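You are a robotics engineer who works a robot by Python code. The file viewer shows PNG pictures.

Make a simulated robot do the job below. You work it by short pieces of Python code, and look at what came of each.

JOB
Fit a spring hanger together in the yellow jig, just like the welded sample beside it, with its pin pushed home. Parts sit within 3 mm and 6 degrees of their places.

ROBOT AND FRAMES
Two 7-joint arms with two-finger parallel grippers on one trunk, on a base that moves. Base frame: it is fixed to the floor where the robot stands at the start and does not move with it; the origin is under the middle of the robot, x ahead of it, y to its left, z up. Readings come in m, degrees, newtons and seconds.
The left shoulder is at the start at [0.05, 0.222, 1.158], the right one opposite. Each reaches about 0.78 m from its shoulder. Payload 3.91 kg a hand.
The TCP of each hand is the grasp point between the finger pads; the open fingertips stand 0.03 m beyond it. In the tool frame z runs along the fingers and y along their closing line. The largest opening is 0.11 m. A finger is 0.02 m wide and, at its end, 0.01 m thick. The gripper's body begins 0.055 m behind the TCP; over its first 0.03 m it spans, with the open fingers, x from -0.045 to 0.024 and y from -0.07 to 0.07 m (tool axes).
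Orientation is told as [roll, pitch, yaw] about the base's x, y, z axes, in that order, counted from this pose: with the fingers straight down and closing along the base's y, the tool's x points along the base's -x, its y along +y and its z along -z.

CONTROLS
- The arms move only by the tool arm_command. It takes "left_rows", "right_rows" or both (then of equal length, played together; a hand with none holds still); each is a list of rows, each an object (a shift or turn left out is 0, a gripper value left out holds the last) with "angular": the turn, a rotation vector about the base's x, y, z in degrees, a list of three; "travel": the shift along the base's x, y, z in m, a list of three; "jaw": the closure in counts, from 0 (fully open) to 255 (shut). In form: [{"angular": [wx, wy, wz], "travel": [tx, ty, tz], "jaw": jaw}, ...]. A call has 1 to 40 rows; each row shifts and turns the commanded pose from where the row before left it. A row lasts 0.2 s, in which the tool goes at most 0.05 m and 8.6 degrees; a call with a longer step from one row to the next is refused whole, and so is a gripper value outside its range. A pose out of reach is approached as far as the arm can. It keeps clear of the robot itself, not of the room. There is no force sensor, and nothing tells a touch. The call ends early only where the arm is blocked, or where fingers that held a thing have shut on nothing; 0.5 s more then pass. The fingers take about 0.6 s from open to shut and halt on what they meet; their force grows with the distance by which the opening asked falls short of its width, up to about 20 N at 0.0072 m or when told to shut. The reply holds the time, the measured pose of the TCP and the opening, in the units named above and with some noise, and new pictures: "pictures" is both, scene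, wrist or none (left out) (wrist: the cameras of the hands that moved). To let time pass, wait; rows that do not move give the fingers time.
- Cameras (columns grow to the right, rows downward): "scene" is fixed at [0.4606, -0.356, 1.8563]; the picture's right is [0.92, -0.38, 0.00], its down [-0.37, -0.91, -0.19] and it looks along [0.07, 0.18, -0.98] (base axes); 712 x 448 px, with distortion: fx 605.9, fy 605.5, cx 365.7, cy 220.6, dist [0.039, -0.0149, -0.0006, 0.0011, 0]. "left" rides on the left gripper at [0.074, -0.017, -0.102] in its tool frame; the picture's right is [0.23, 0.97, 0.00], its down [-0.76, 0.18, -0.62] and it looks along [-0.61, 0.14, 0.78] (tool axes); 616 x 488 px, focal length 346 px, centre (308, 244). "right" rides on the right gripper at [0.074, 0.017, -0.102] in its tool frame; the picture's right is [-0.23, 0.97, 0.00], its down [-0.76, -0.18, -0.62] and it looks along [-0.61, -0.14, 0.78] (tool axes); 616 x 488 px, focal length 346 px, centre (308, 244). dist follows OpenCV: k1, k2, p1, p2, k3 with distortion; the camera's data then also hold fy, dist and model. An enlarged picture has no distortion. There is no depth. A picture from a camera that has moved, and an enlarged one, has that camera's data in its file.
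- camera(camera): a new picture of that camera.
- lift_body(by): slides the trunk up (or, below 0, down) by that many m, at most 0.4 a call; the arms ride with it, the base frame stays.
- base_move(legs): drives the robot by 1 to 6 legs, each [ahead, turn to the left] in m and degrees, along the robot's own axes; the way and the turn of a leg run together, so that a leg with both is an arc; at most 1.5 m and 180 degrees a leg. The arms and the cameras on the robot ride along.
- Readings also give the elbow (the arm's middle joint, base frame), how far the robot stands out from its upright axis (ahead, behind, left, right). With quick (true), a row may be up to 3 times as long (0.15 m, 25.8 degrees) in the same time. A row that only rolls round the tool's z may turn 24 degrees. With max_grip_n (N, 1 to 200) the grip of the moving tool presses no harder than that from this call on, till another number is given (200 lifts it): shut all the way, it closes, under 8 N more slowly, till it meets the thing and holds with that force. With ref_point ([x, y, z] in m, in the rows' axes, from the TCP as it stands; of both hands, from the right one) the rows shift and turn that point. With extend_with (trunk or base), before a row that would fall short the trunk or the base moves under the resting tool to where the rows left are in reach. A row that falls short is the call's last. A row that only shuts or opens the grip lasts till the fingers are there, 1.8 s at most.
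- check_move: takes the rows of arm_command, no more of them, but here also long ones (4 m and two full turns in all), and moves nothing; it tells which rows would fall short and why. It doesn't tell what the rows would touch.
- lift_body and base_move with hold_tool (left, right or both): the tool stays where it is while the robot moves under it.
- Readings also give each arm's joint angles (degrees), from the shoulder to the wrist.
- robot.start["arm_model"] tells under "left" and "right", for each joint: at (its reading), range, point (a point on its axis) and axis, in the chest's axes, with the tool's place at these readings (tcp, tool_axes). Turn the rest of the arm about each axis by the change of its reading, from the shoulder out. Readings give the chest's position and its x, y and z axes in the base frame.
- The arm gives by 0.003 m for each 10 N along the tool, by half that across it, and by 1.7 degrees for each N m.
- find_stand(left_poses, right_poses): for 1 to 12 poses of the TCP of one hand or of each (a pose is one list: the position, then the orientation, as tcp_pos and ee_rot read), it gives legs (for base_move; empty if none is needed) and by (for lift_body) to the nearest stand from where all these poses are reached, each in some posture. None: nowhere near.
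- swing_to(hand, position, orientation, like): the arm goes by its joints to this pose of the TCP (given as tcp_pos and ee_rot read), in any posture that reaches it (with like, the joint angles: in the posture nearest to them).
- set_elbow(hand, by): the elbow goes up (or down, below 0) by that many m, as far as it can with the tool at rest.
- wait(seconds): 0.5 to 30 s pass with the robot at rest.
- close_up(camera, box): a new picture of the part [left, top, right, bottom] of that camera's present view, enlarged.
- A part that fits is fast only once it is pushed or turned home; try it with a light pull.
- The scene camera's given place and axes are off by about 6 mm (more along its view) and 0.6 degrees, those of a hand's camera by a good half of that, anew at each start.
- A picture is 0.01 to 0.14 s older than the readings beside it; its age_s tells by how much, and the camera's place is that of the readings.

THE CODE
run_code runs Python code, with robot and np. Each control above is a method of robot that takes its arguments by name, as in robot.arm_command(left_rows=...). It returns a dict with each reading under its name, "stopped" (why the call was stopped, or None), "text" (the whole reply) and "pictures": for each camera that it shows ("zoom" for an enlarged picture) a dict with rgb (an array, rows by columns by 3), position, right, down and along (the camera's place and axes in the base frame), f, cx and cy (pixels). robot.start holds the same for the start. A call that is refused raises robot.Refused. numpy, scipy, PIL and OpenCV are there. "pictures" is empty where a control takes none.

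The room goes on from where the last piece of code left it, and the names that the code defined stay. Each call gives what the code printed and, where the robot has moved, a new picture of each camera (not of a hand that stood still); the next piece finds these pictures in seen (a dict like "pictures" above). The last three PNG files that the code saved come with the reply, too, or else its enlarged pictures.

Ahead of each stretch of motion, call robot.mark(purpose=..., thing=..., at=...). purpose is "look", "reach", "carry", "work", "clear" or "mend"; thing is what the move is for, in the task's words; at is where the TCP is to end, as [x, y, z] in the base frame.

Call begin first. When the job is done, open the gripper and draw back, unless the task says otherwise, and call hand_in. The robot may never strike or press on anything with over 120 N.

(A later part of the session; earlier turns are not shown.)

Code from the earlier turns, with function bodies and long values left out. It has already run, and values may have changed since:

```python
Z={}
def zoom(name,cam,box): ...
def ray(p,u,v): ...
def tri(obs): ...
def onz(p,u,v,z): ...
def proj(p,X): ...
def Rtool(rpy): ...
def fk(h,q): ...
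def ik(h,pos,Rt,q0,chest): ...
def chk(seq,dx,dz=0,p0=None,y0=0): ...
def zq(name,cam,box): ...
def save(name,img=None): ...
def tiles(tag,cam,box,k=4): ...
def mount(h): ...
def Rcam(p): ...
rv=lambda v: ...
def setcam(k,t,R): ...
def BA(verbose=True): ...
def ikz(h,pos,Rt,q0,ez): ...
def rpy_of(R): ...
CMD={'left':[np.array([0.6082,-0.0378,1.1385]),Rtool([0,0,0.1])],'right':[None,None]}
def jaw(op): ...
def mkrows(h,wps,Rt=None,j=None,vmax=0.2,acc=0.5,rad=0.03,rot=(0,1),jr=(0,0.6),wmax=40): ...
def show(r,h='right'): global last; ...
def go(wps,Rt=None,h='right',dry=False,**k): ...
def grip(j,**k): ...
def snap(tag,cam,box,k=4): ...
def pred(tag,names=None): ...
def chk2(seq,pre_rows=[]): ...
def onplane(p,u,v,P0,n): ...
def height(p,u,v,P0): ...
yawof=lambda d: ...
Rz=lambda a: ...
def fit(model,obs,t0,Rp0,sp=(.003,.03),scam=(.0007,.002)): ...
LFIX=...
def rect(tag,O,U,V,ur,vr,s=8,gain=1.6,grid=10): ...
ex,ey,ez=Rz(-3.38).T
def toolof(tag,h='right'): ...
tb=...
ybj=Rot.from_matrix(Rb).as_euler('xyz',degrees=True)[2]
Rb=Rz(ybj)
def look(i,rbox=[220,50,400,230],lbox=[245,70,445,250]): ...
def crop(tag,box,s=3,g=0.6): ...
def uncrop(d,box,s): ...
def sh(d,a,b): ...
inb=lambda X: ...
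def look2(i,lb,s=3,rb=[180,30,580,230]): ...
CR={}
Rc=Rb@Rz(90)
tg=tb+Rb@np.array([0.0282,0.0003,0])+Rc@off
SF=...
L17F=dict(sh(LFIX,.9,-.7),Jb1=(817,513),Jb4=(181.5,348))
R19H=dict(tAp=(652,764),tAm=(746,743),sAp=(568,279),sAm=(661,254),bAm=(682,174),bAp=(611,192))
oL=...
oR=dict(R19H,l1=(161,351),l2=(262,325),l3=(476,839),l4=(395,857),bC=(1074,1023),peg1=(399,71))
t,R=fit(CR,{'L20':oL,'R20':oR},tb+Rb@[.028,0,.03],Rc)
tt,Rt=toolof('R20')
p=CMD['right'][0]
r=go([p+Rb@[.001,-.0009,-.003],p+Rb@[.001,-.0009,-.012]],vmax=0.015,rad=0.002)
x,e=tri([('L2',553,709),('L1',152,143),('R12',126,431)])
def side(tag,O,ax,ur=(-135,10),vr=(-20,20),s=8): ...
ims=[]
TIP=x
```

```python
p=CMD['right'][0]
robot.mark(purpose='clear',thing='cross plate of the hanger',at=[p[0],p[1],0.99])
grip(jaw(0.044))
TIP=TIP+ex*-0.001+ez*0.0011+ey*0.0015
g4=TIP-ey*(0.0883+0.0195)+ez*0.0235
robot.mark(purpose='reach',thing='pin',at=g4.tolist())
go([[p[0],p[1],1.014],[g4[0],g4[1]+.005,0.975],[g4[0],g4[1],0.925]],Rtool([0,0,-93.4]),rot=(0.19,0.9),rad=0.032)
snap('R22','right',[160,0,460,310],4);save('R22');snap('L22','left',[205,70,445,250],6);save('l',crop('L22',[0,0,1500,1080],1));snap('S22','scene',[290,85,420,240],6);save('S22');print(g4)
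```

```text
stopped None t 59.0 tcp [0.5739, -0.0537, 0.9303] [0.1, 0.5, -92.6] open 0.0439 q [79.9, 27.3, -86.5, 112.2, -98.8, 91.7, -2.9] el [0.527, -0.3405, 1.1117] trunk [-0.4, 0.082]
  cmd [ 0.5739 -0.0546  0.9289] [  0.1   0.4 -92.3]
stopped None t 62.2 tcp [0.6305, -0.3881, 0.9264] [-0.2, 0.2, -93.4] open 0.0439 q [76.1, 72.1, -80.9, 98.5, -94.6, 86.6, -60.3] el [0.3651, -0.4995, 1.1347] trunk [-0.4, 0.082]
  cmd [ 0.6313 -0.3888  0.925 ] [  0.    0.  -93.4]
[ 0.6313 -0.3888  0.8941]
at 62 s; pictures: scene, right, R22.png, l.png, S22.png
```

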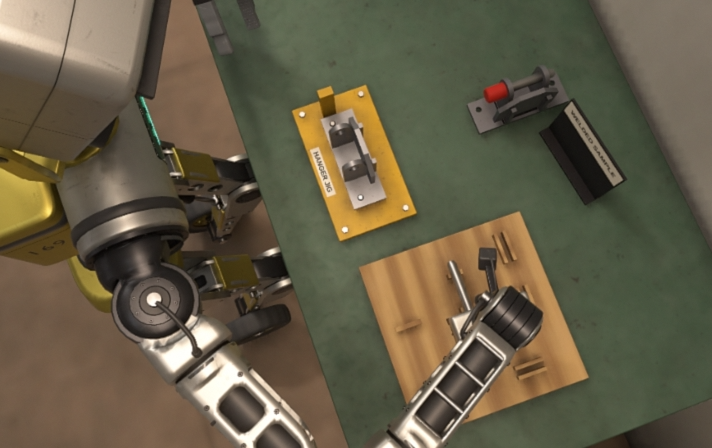

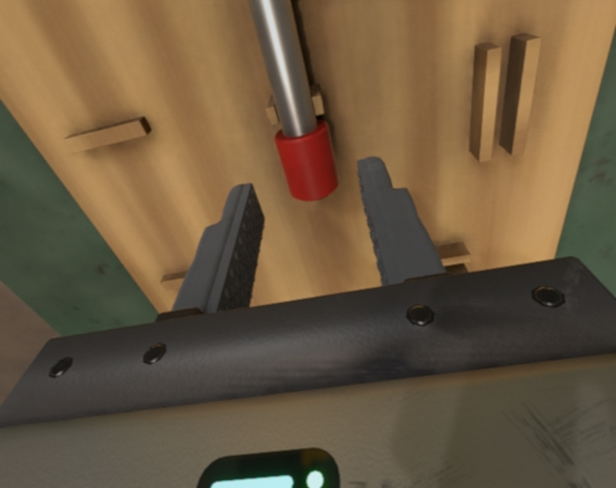

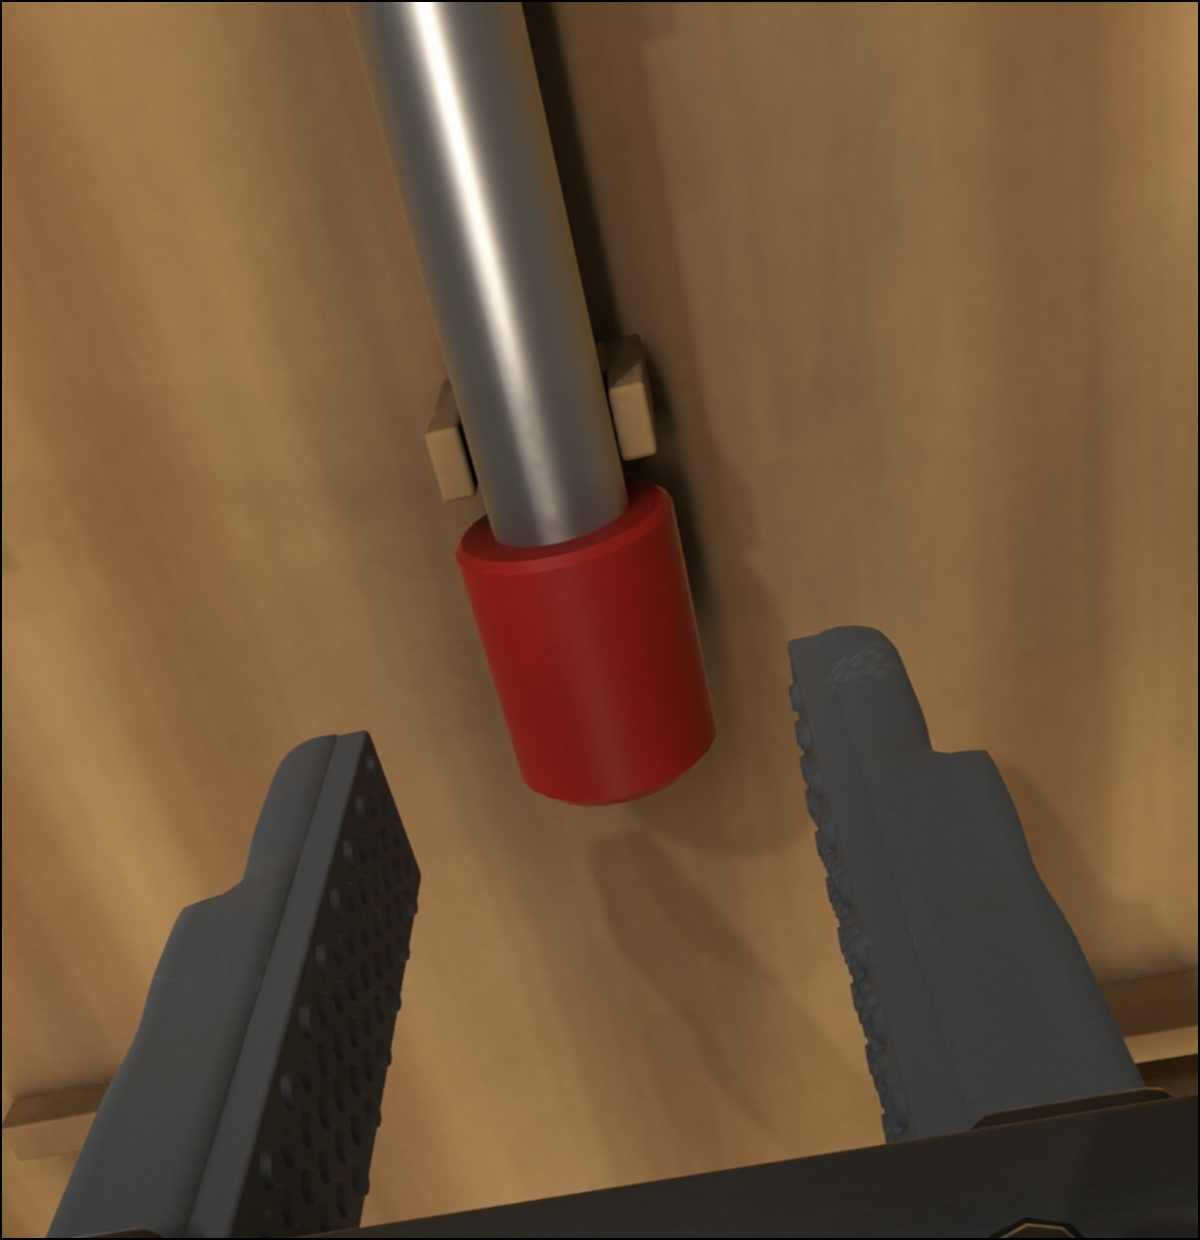

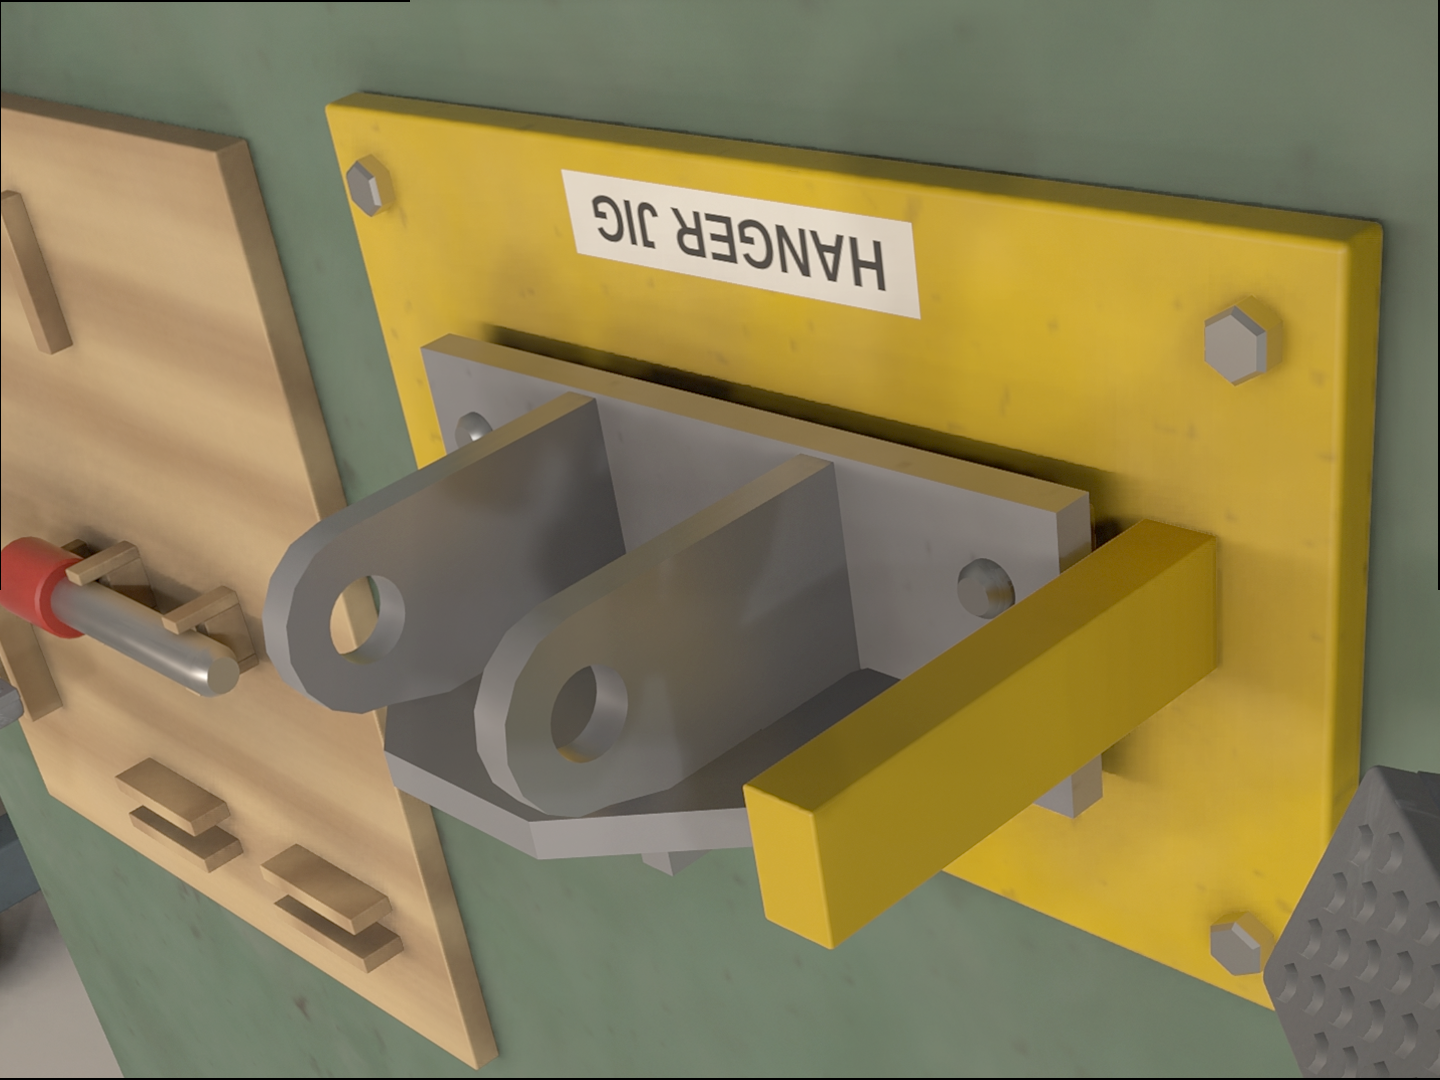

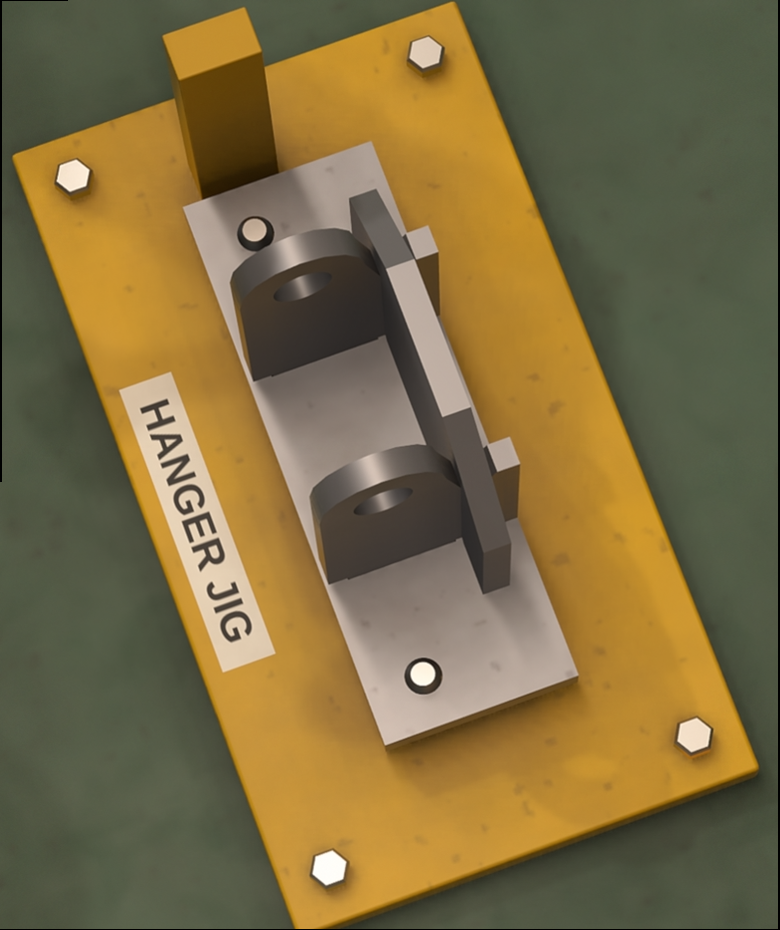

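```python
fit({}, {'L22':sh(L17F,239.8,-.3),'S22':SF},np.zeros(3),np.eye(3))
for n,(u,v),y in(('farL',(367.5,620),-27.5),('nearL',(589,713.5),36.1)): print(n,inb(onplane('L22',u,v,tb+Rb@[0,y/1000,0],Rb[:,1])))
for n,(u,v),y in(('farS',(383,500),-35.5),('nearS',(303,287),28.1)): print(n,inb(onplane('S22',u,v,tb+Rb@[0,y/1000,0],Rb[:,1])))
tt,Rt=toolof('R22');a=(onz('R22',456,555,.8706)+onz('R22',672,500,.8706))/2;b=(onz('R22',525,783,.8706)+onz('R22',715,735,.8706))/2
rel=Rz(3.4)@(a-tt);print(tt,rel,Rz(3.4)@(b-tt))
p=CMD['right'][0]+ex*rel[0]+ey*(rel[1]-0.0185)
go([[p[0],p[1],0.8925]],vmax=0.08)
grip(255)
snap('R23','right',[200,0,400,310],4);save('R23');tt,Rt=toolof('R23');print(tt,rpy_of(Rt))
snap('L23','left',[165,130,265,210],6);save('l',crop('L23',[0,0,600,480],2))
```

```text
L22 rms 0.47 cam [-0.   0.1 -0.   1.7  0.2  0.9] []
S22 rms 0.59 cam [ 0.   0.2 -0.4 -0.3  0.4 -0.9] []
pose [0. 0. 0.] [0. 0. 0.] sd [ 3.  3.  3. 30. 30. 30.]
farL [  2.06 -27.5   62.23]
nearL [ 2.38 36.1  62.06]
farS [  1.95 -35.5   62.33]
nearS [ 2.32 28.1  61.45]
[ 0.6317 -0.3892  0.9255] [-0.0001  0.0177 -0.0549] [-0.0001 -0.0132 -0.0549]
stopped None t 63.5 tcp [0.6324, -0.3894, 0.8926] [-0.2, 0.1, -93.4] open 0.0439 q [72.5, 71.1, -82.4, 97.0, -96.5, 81.9, -60.5] el [0.3678, -0.4978, 1.1279] trunk [-0.4, 0.082]
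  cmd [ 0.6312 -0.3897  0.8925] [  0.    0.  -93.4]
stopped None t 64.1 tcp [0.6324, -0.3894, 0.8925] [0.1, 0.0, -93.3] open 0.0251 q [72.4, 71.2, -82.4, 97.3, -96.8, 81.7, -60.3] el [0.3683, -0.4993, 1.1288] trunk [-0.4, 0.082]
  cmd [ 0.6312 -0.3897  0.8925] [  0.    0.  -93.4]
[ 0.6313 -0.3887  0.8931] [ -0.0482  -0.0003 -93.507 ]
at 64 s; pictures: scene, right, R23.png, l.png
```

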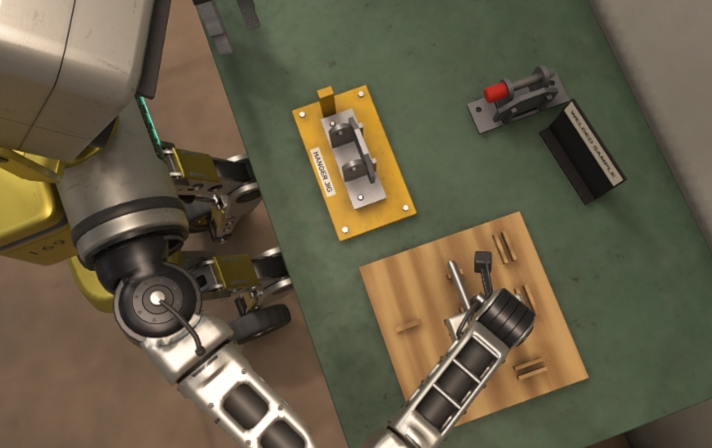

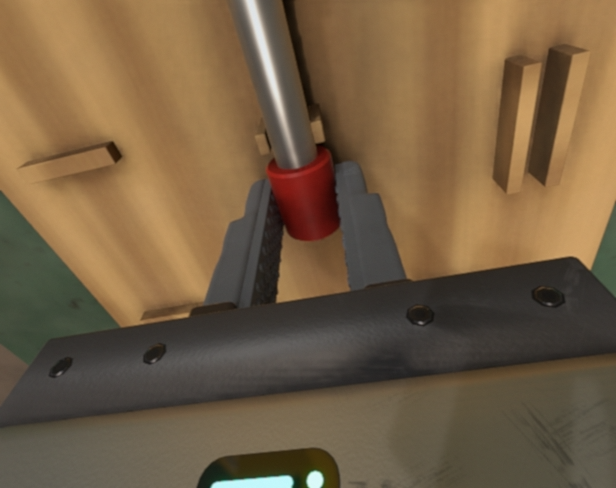

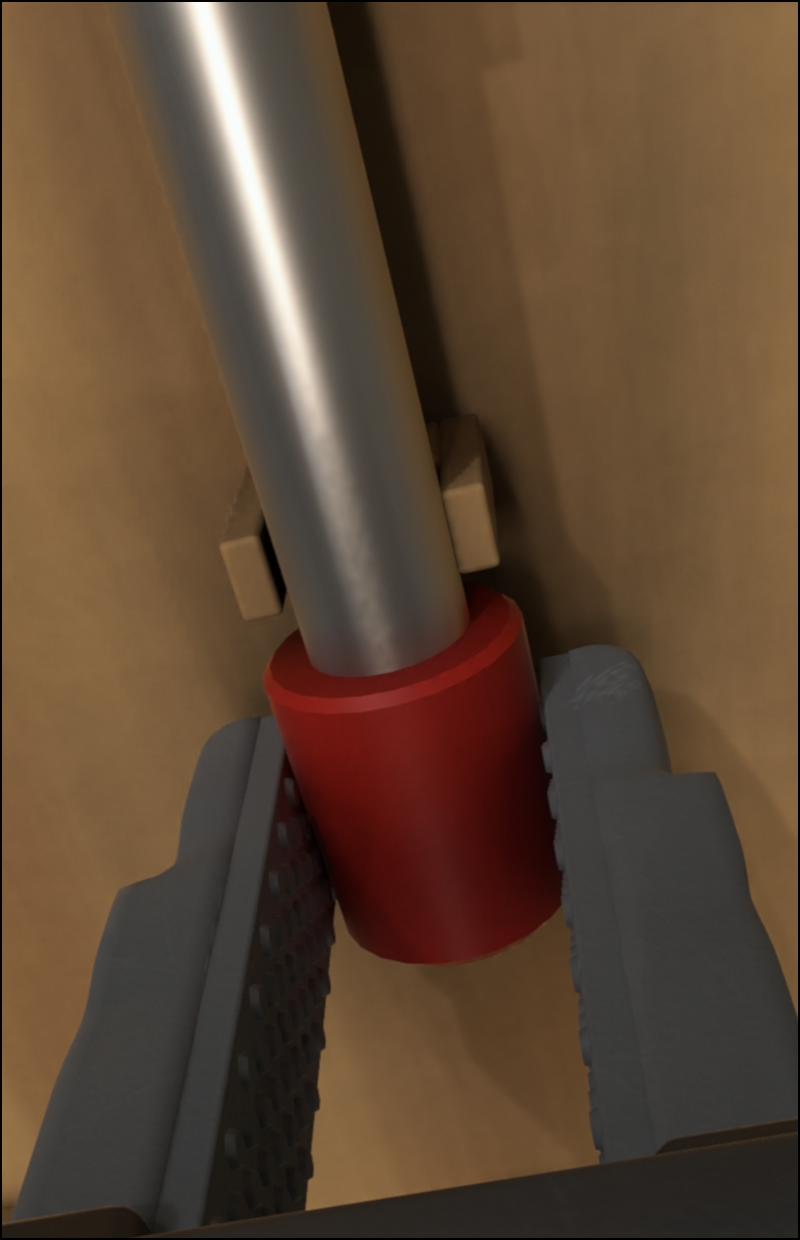

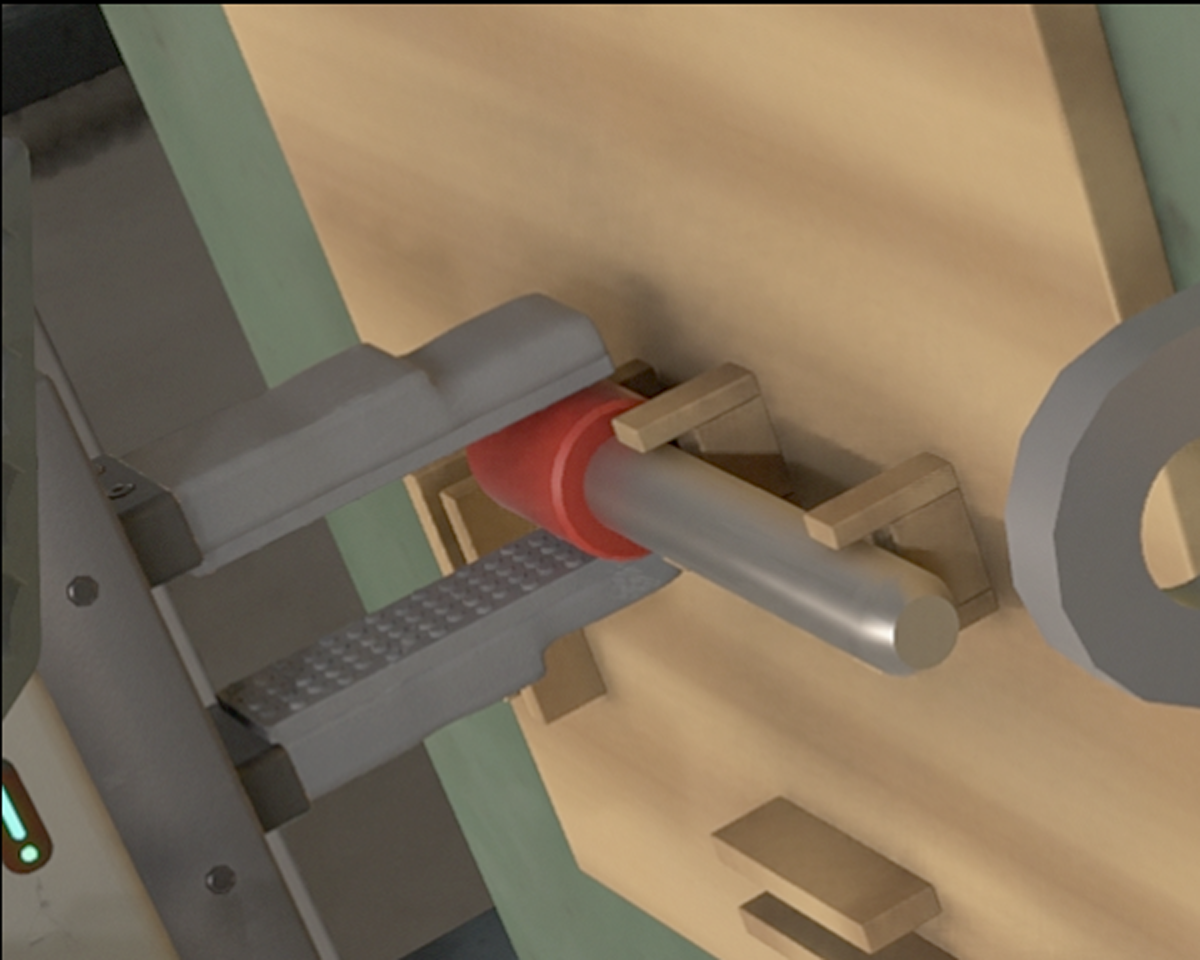

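```python
pb=lambda x,y,z: tb+Rb@np.array([x,y,z])/1000
tg=pb(2.15,-55.2,84.3)
robot.mark(purpose='carry',thing='pin',at=tg.tolist())
p=CMD['right'][0]
go([[p[0],p[1],0.94],pb(2.15,-225,84.3),pb(2.15,-175.5,84.3)],Rtool([0,0,ybj-90-0.1]),rot=(0.2,0.8),rad=0.028,vmax=0.15,acc=0.35)
look2(24,[0,400,500,860],s=3,rb=[100,0,480,310]);pred('R24')
snap('S24','scene',[290,85,420,240],6);save('S24')
```

```text
stopped None t 66.7 tcp [0.542, -0.2308, 0.9525] [-0.3, -0.1, -92.5] open 0.0251 q [78.8, 64.6, -80.9, 129.7, -94.1, 92.3, -22.7] el [0.4032, -0.4836, 1.1328] trunk [-0.4, 0.082]
  cmd [ 0.5412 -0.2303  0.9495] [  0.     0.   -92.43]
R24 {'b1': (776, 1051), 'b2': (1093, 1001), 'bD': (355, 107), 'h1': (882, 1096), 's11': (865, 1224), 's12': (1023, 1202), 's13': (1028, 1228), 'w1': (556, 598)}
at 67 s; pictures: scene, right, r.png, l.png, S24.png
```

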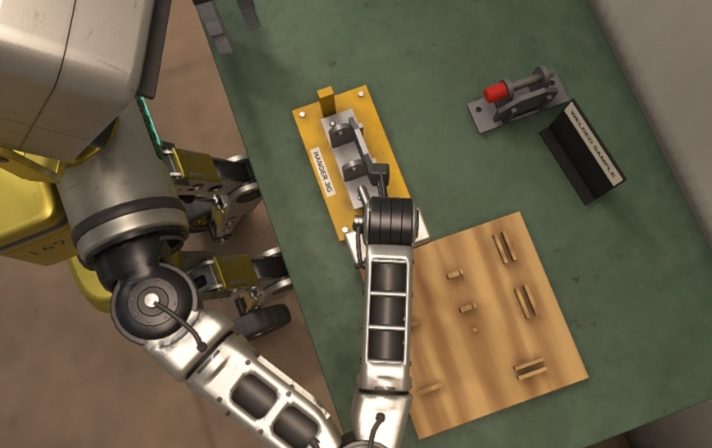

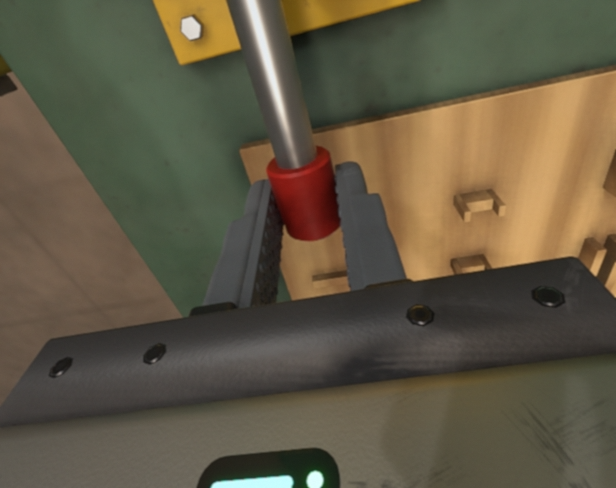

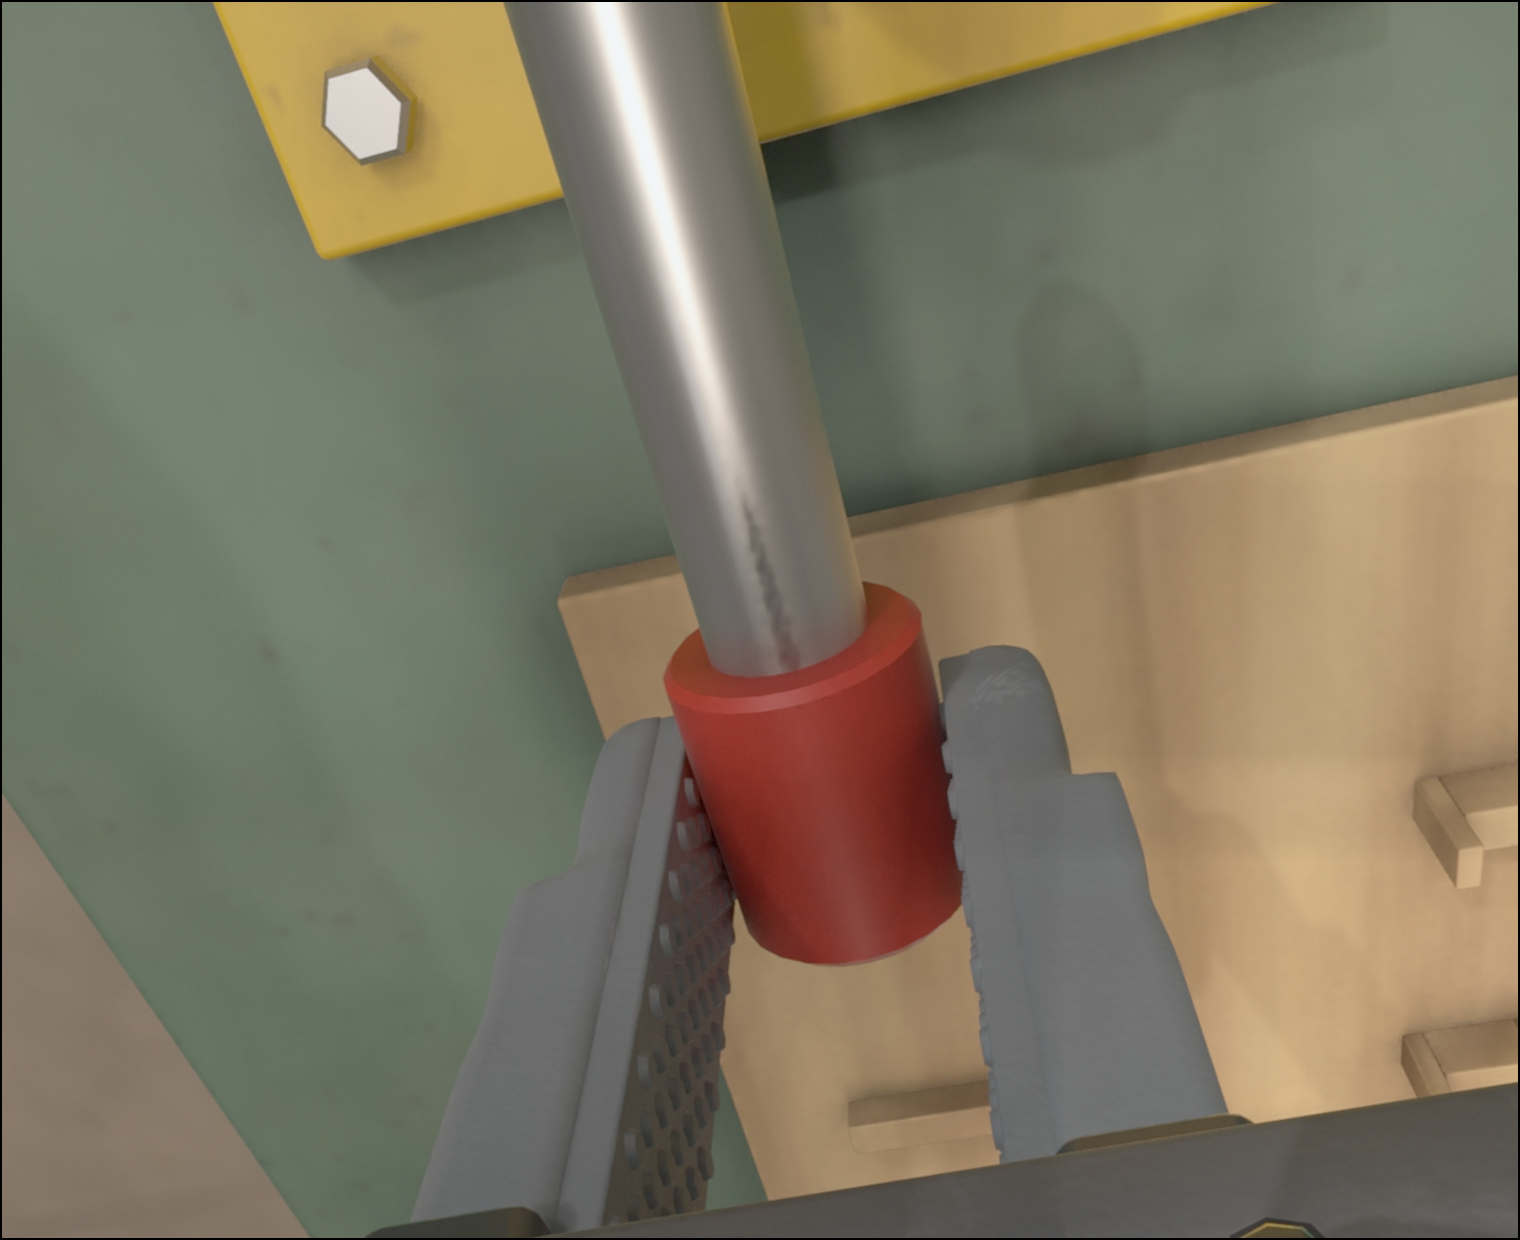

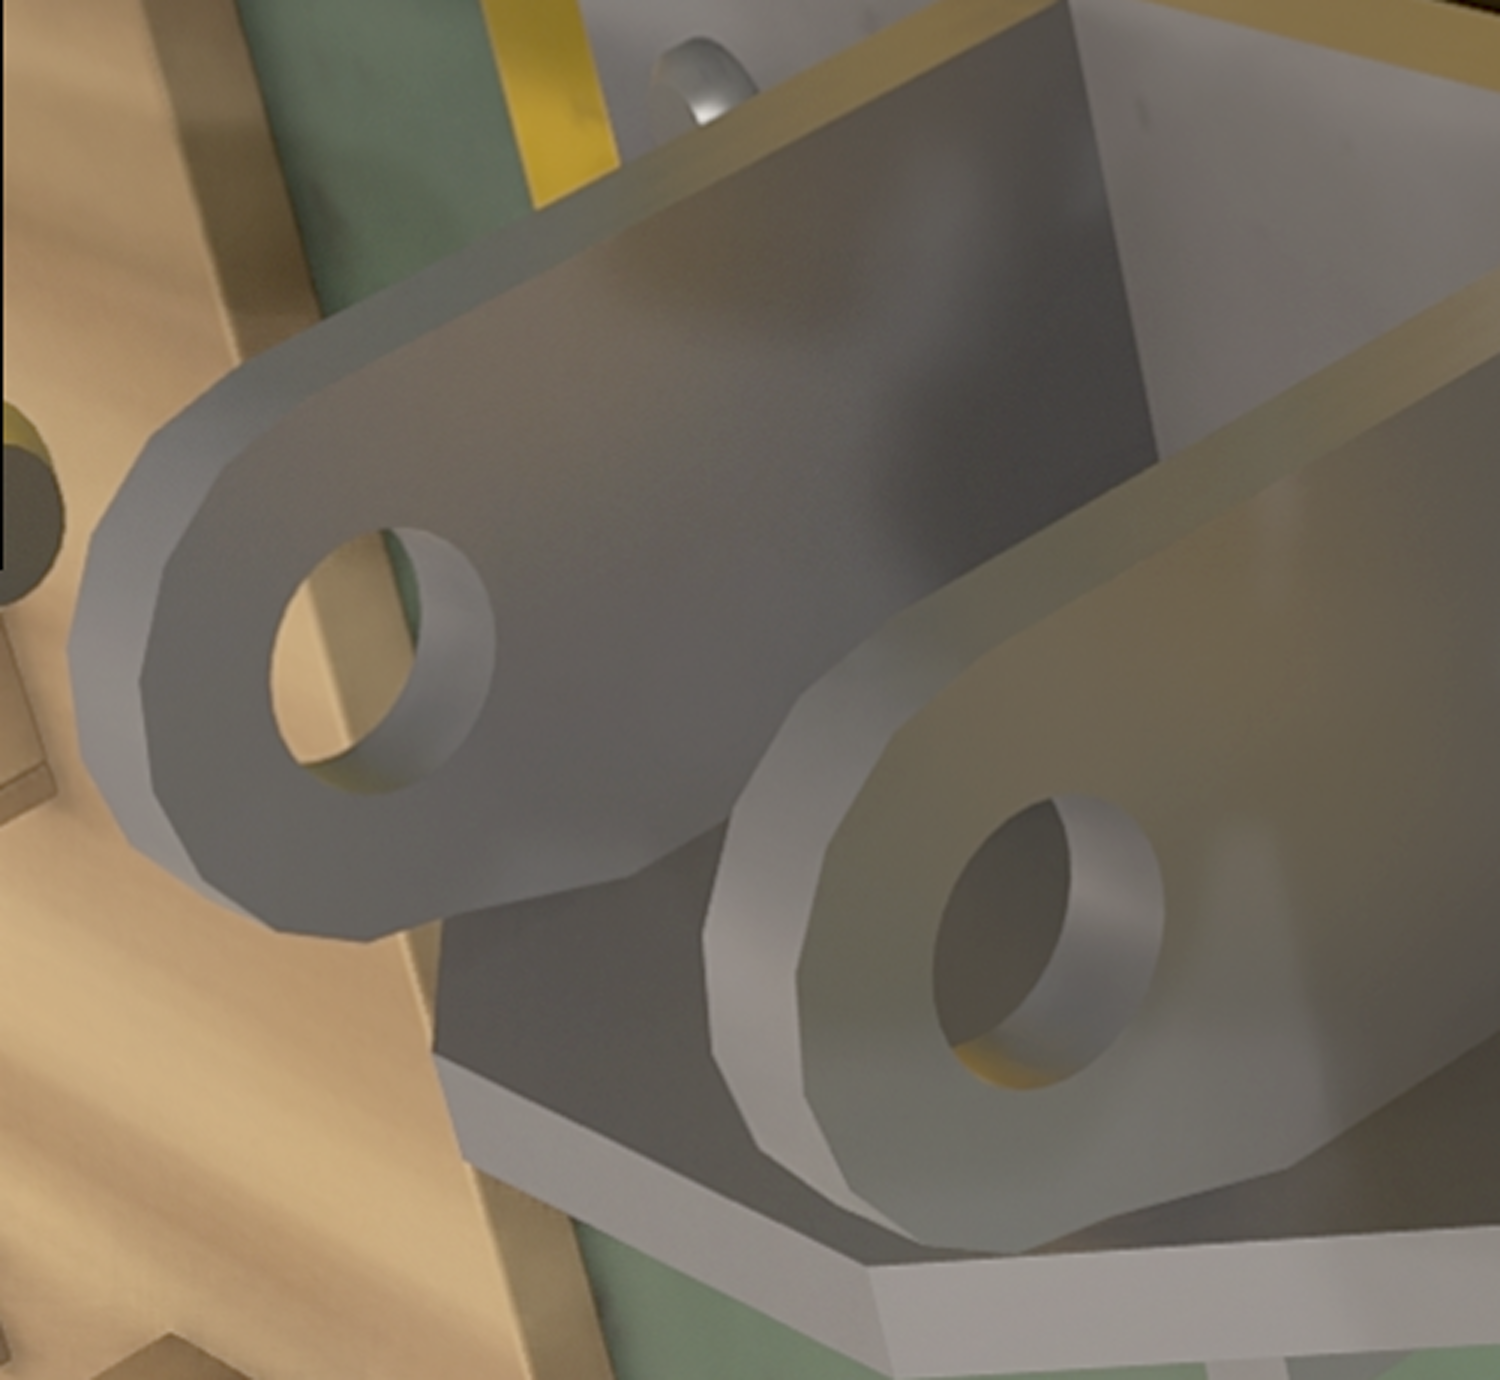

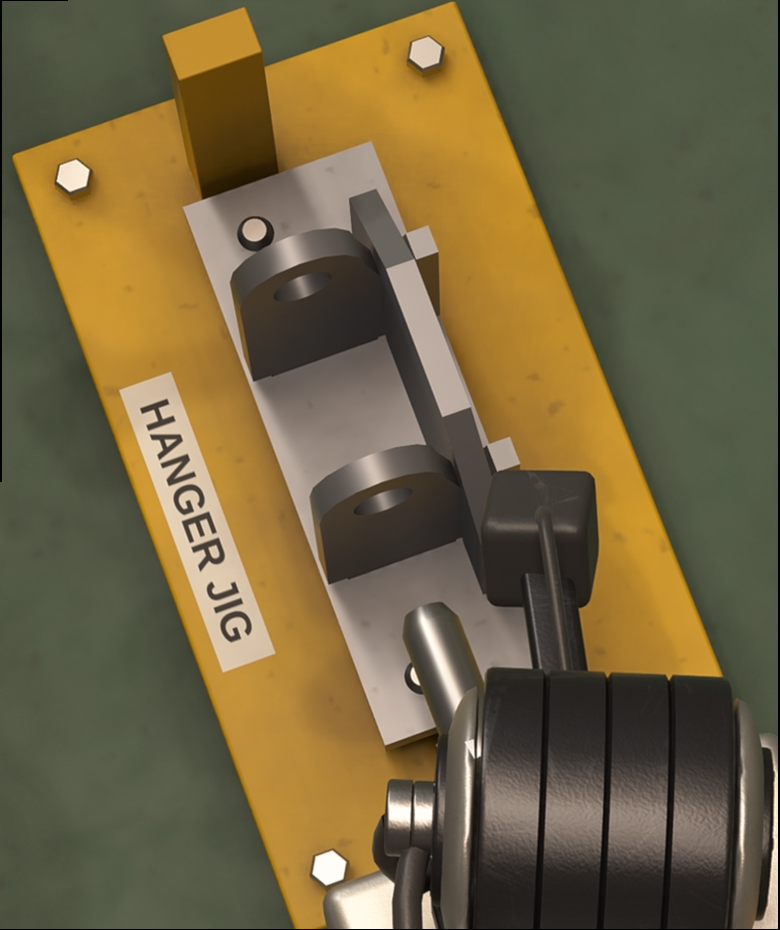

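```python
snap('L24w','left',[170,70,445,250],6);setcam('L24w',Z['L22']['position'],Rcam(Z['L22']));setcam('S24',Z['S22']['position'],Rcam(Z['S22']))
fit({}, {'R24':dict(bD=(363,114),w1=(560,601))},np.zeros(3),np.eye(3))
AX=pb(2.15,0,62.1);ims=[]
for k in('S24','L24w','R24'):
    im,V=side(k,AX,Rb[:,1],ur=(-190,50),vr=(-18,18),s=7);ims.append(im);print(k,Rb.T@V)
save('a',np.vstack(ims));save('l',crop('L24w',[0,300,700,750],2));tt,Rt=toolof('R24');print(inb(tt),rpy_of(Rt))
```

```text
R24 rms 0.47 cam [-0.2  0.8  0.6  1.1  0.6  0.5] []
pose [0. 0. 0.] [0. 0. 0.] sd [ 3.  3.  3. 30. 30. 30.]
S24 [ 0.9969 -0.      0.0785]
L24w [ 0.7149 -0.      0.6993]
R24 [ 0.991  -0.     -0.1337]
[   2.52 -174.65   88.47] [ -0.3131   0.0423 -92.5385]
at 67 s; pictures: a.png, l.png
```

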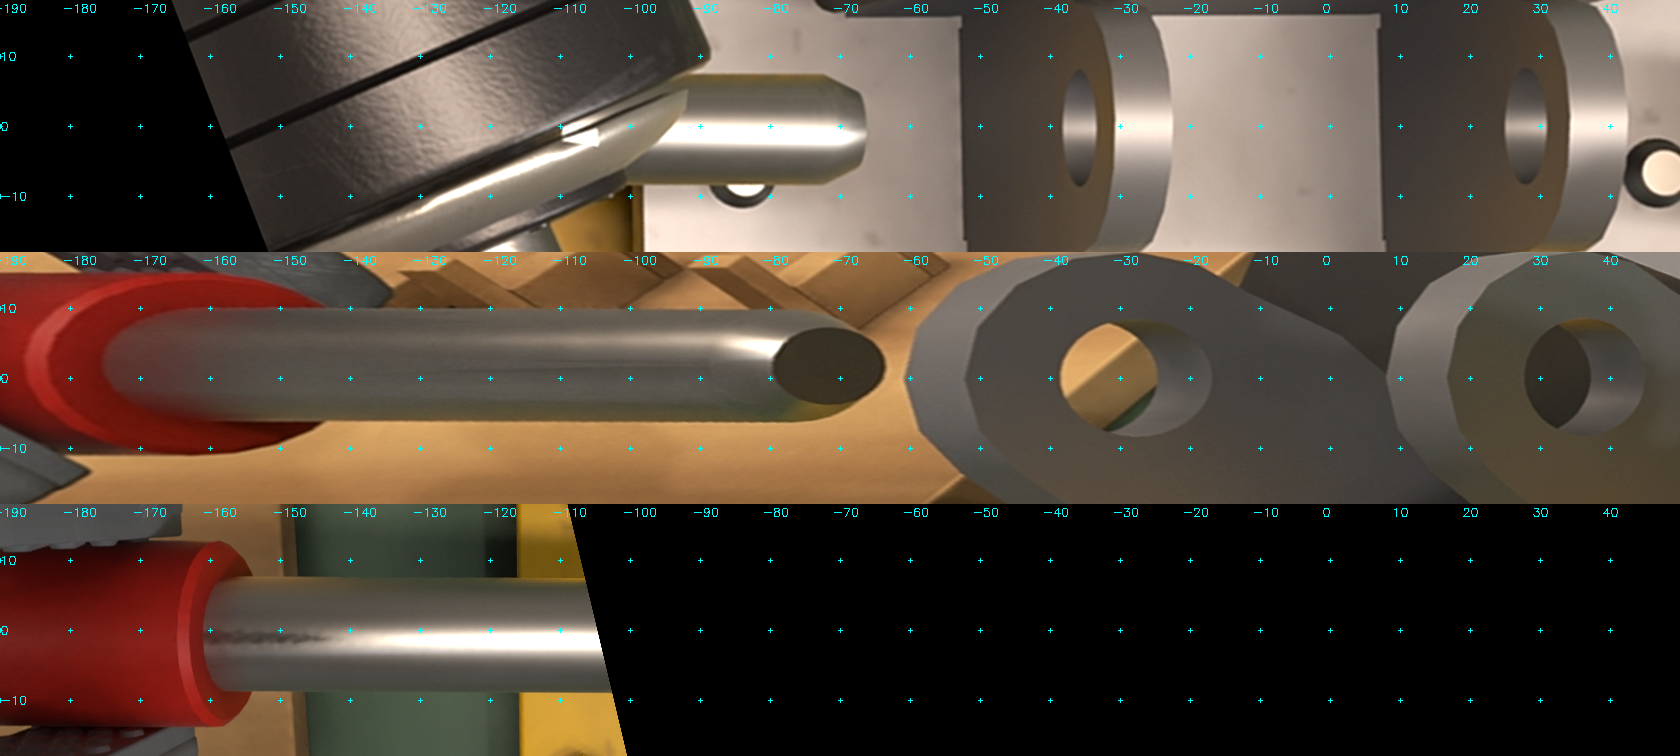

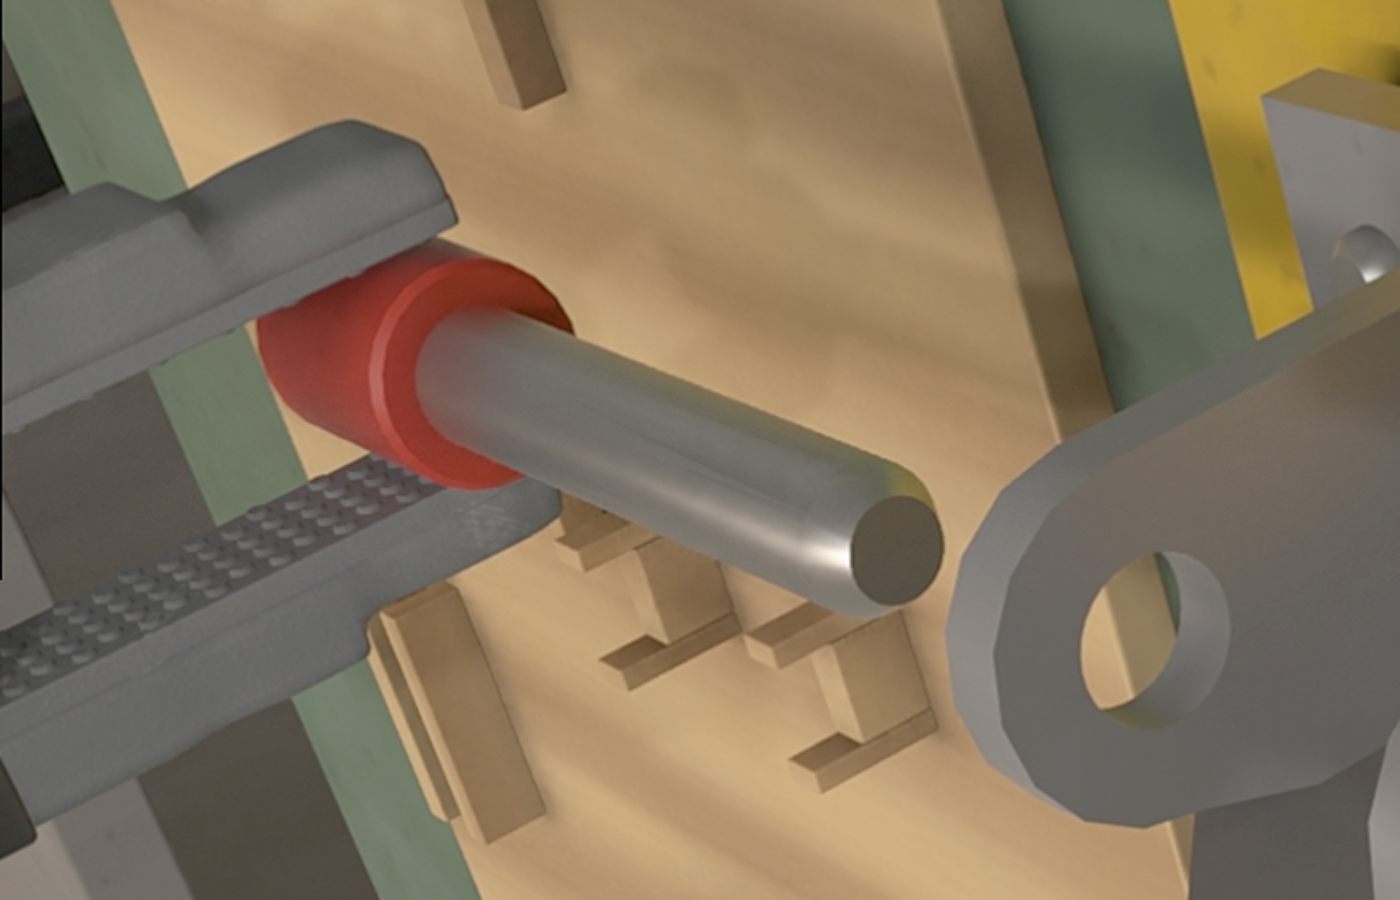

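```python
p=CMD['right'][0]
go([p+Rb@[.0002,.012,-.0029],p+Rb@[.0002,.028,-.0029]],Rtool([0,0,ybj-90-0.3]),vmax=0.035,rad=0.005)
def lookpin(i,ur=(-160,70)):
    snap(f'L{i}','left',[170,110,400,250],6);setcam(f'L{i}',Z['L22']['position'],Rcam(Z['L22']))
    snap(f'S{i}','scene',[300,85,420,240],6);setcam(f'S{i}',Z['S22']['position'],Rcam(Z['S22']))
    snap(f'R{i}','right',[160,0,420,300],4)
    save('a',np.vstack([side(k+str(i),AX,Rb[:,1],ur=ur,vr=(-18,18),s=7)[0] for k in 'SLR']))
lookpin(25)
```

```text
stopped None t 68.2 tcp [0.5445, -0.2018, 0.9472] [-0.3, 0.0, -92.5] open 0.0251 q [78.4, 58.5, -81.4, 128.7, -95.3, 92.8, -17.8] el [0.4245, -0.4652, 1.1234] trunk [-0.4, 0.082]
  cmd [ 0.5426 -0.2024  0.9466] [  0.     0.   -92.63]
at 68 s; pictures: scene, right, a.png
```

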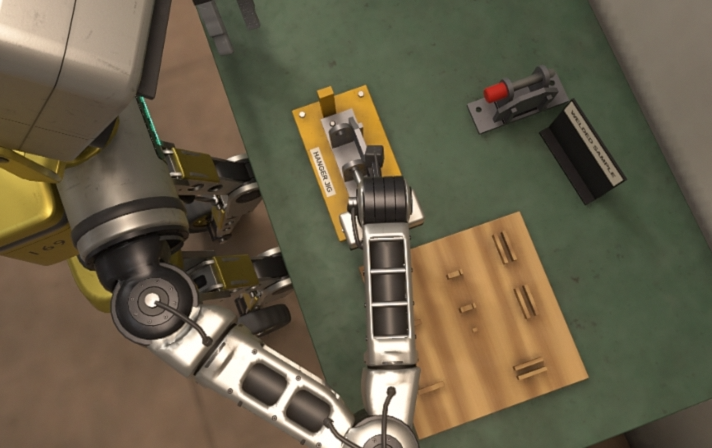

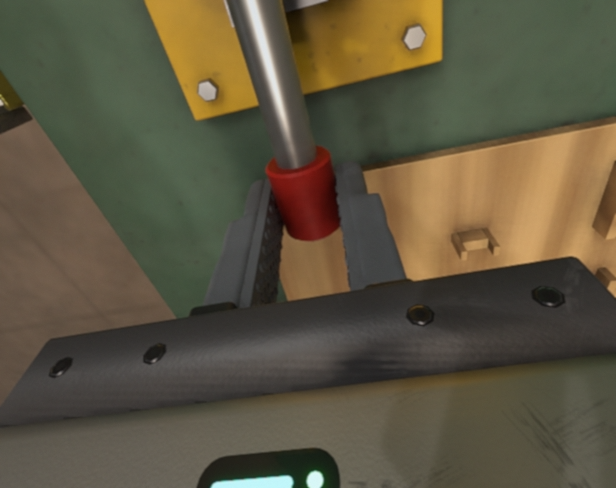

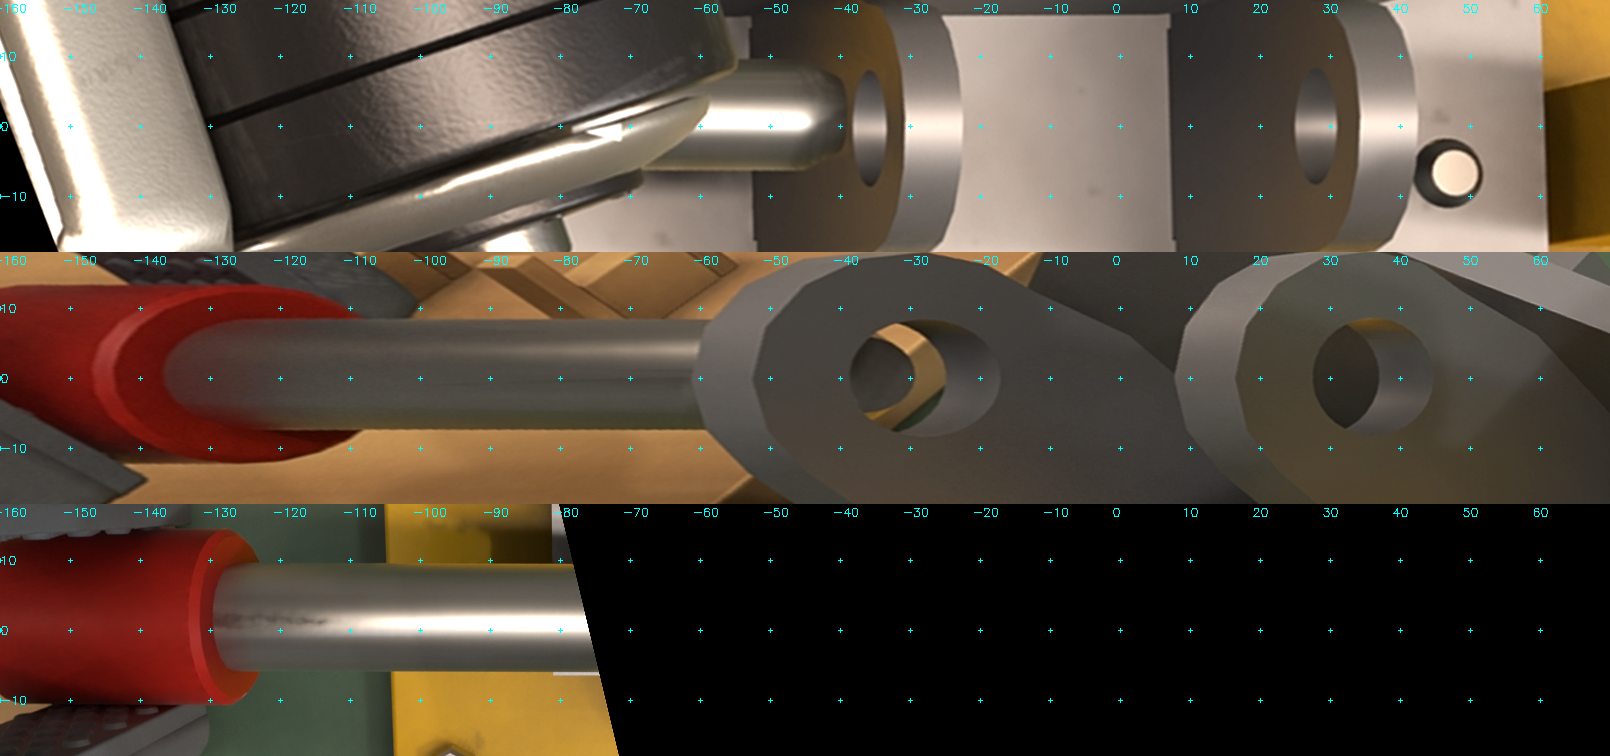

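```python
robot.mark(purpose='work',thing='pin',at=tg.tolist())
p=CMD['right'][0]
go([p+Rb@[-.0017,.003,.0012],p+Rb@[-.0017,.016,.0012]],vmax=0.018,rad=0.002)
lookpin(26)
```

```text
stopped None t 70.0 tcp [0.5433, -0.1852, 0.9499] [-0.3, 0.0, -92.5] open 0.0251 q [78.6, 55.1, -81.3, 128.8, -95.3, 93.5, -14.4] el [0.4435, -0.4536, 1.1239] trunk [-0.4, 0.082]
  cmd [ 0.5415 -0.1863  0.9478] [  0.     0.   -92.63]
at 70 s; pictures: scene, right, a.png
```

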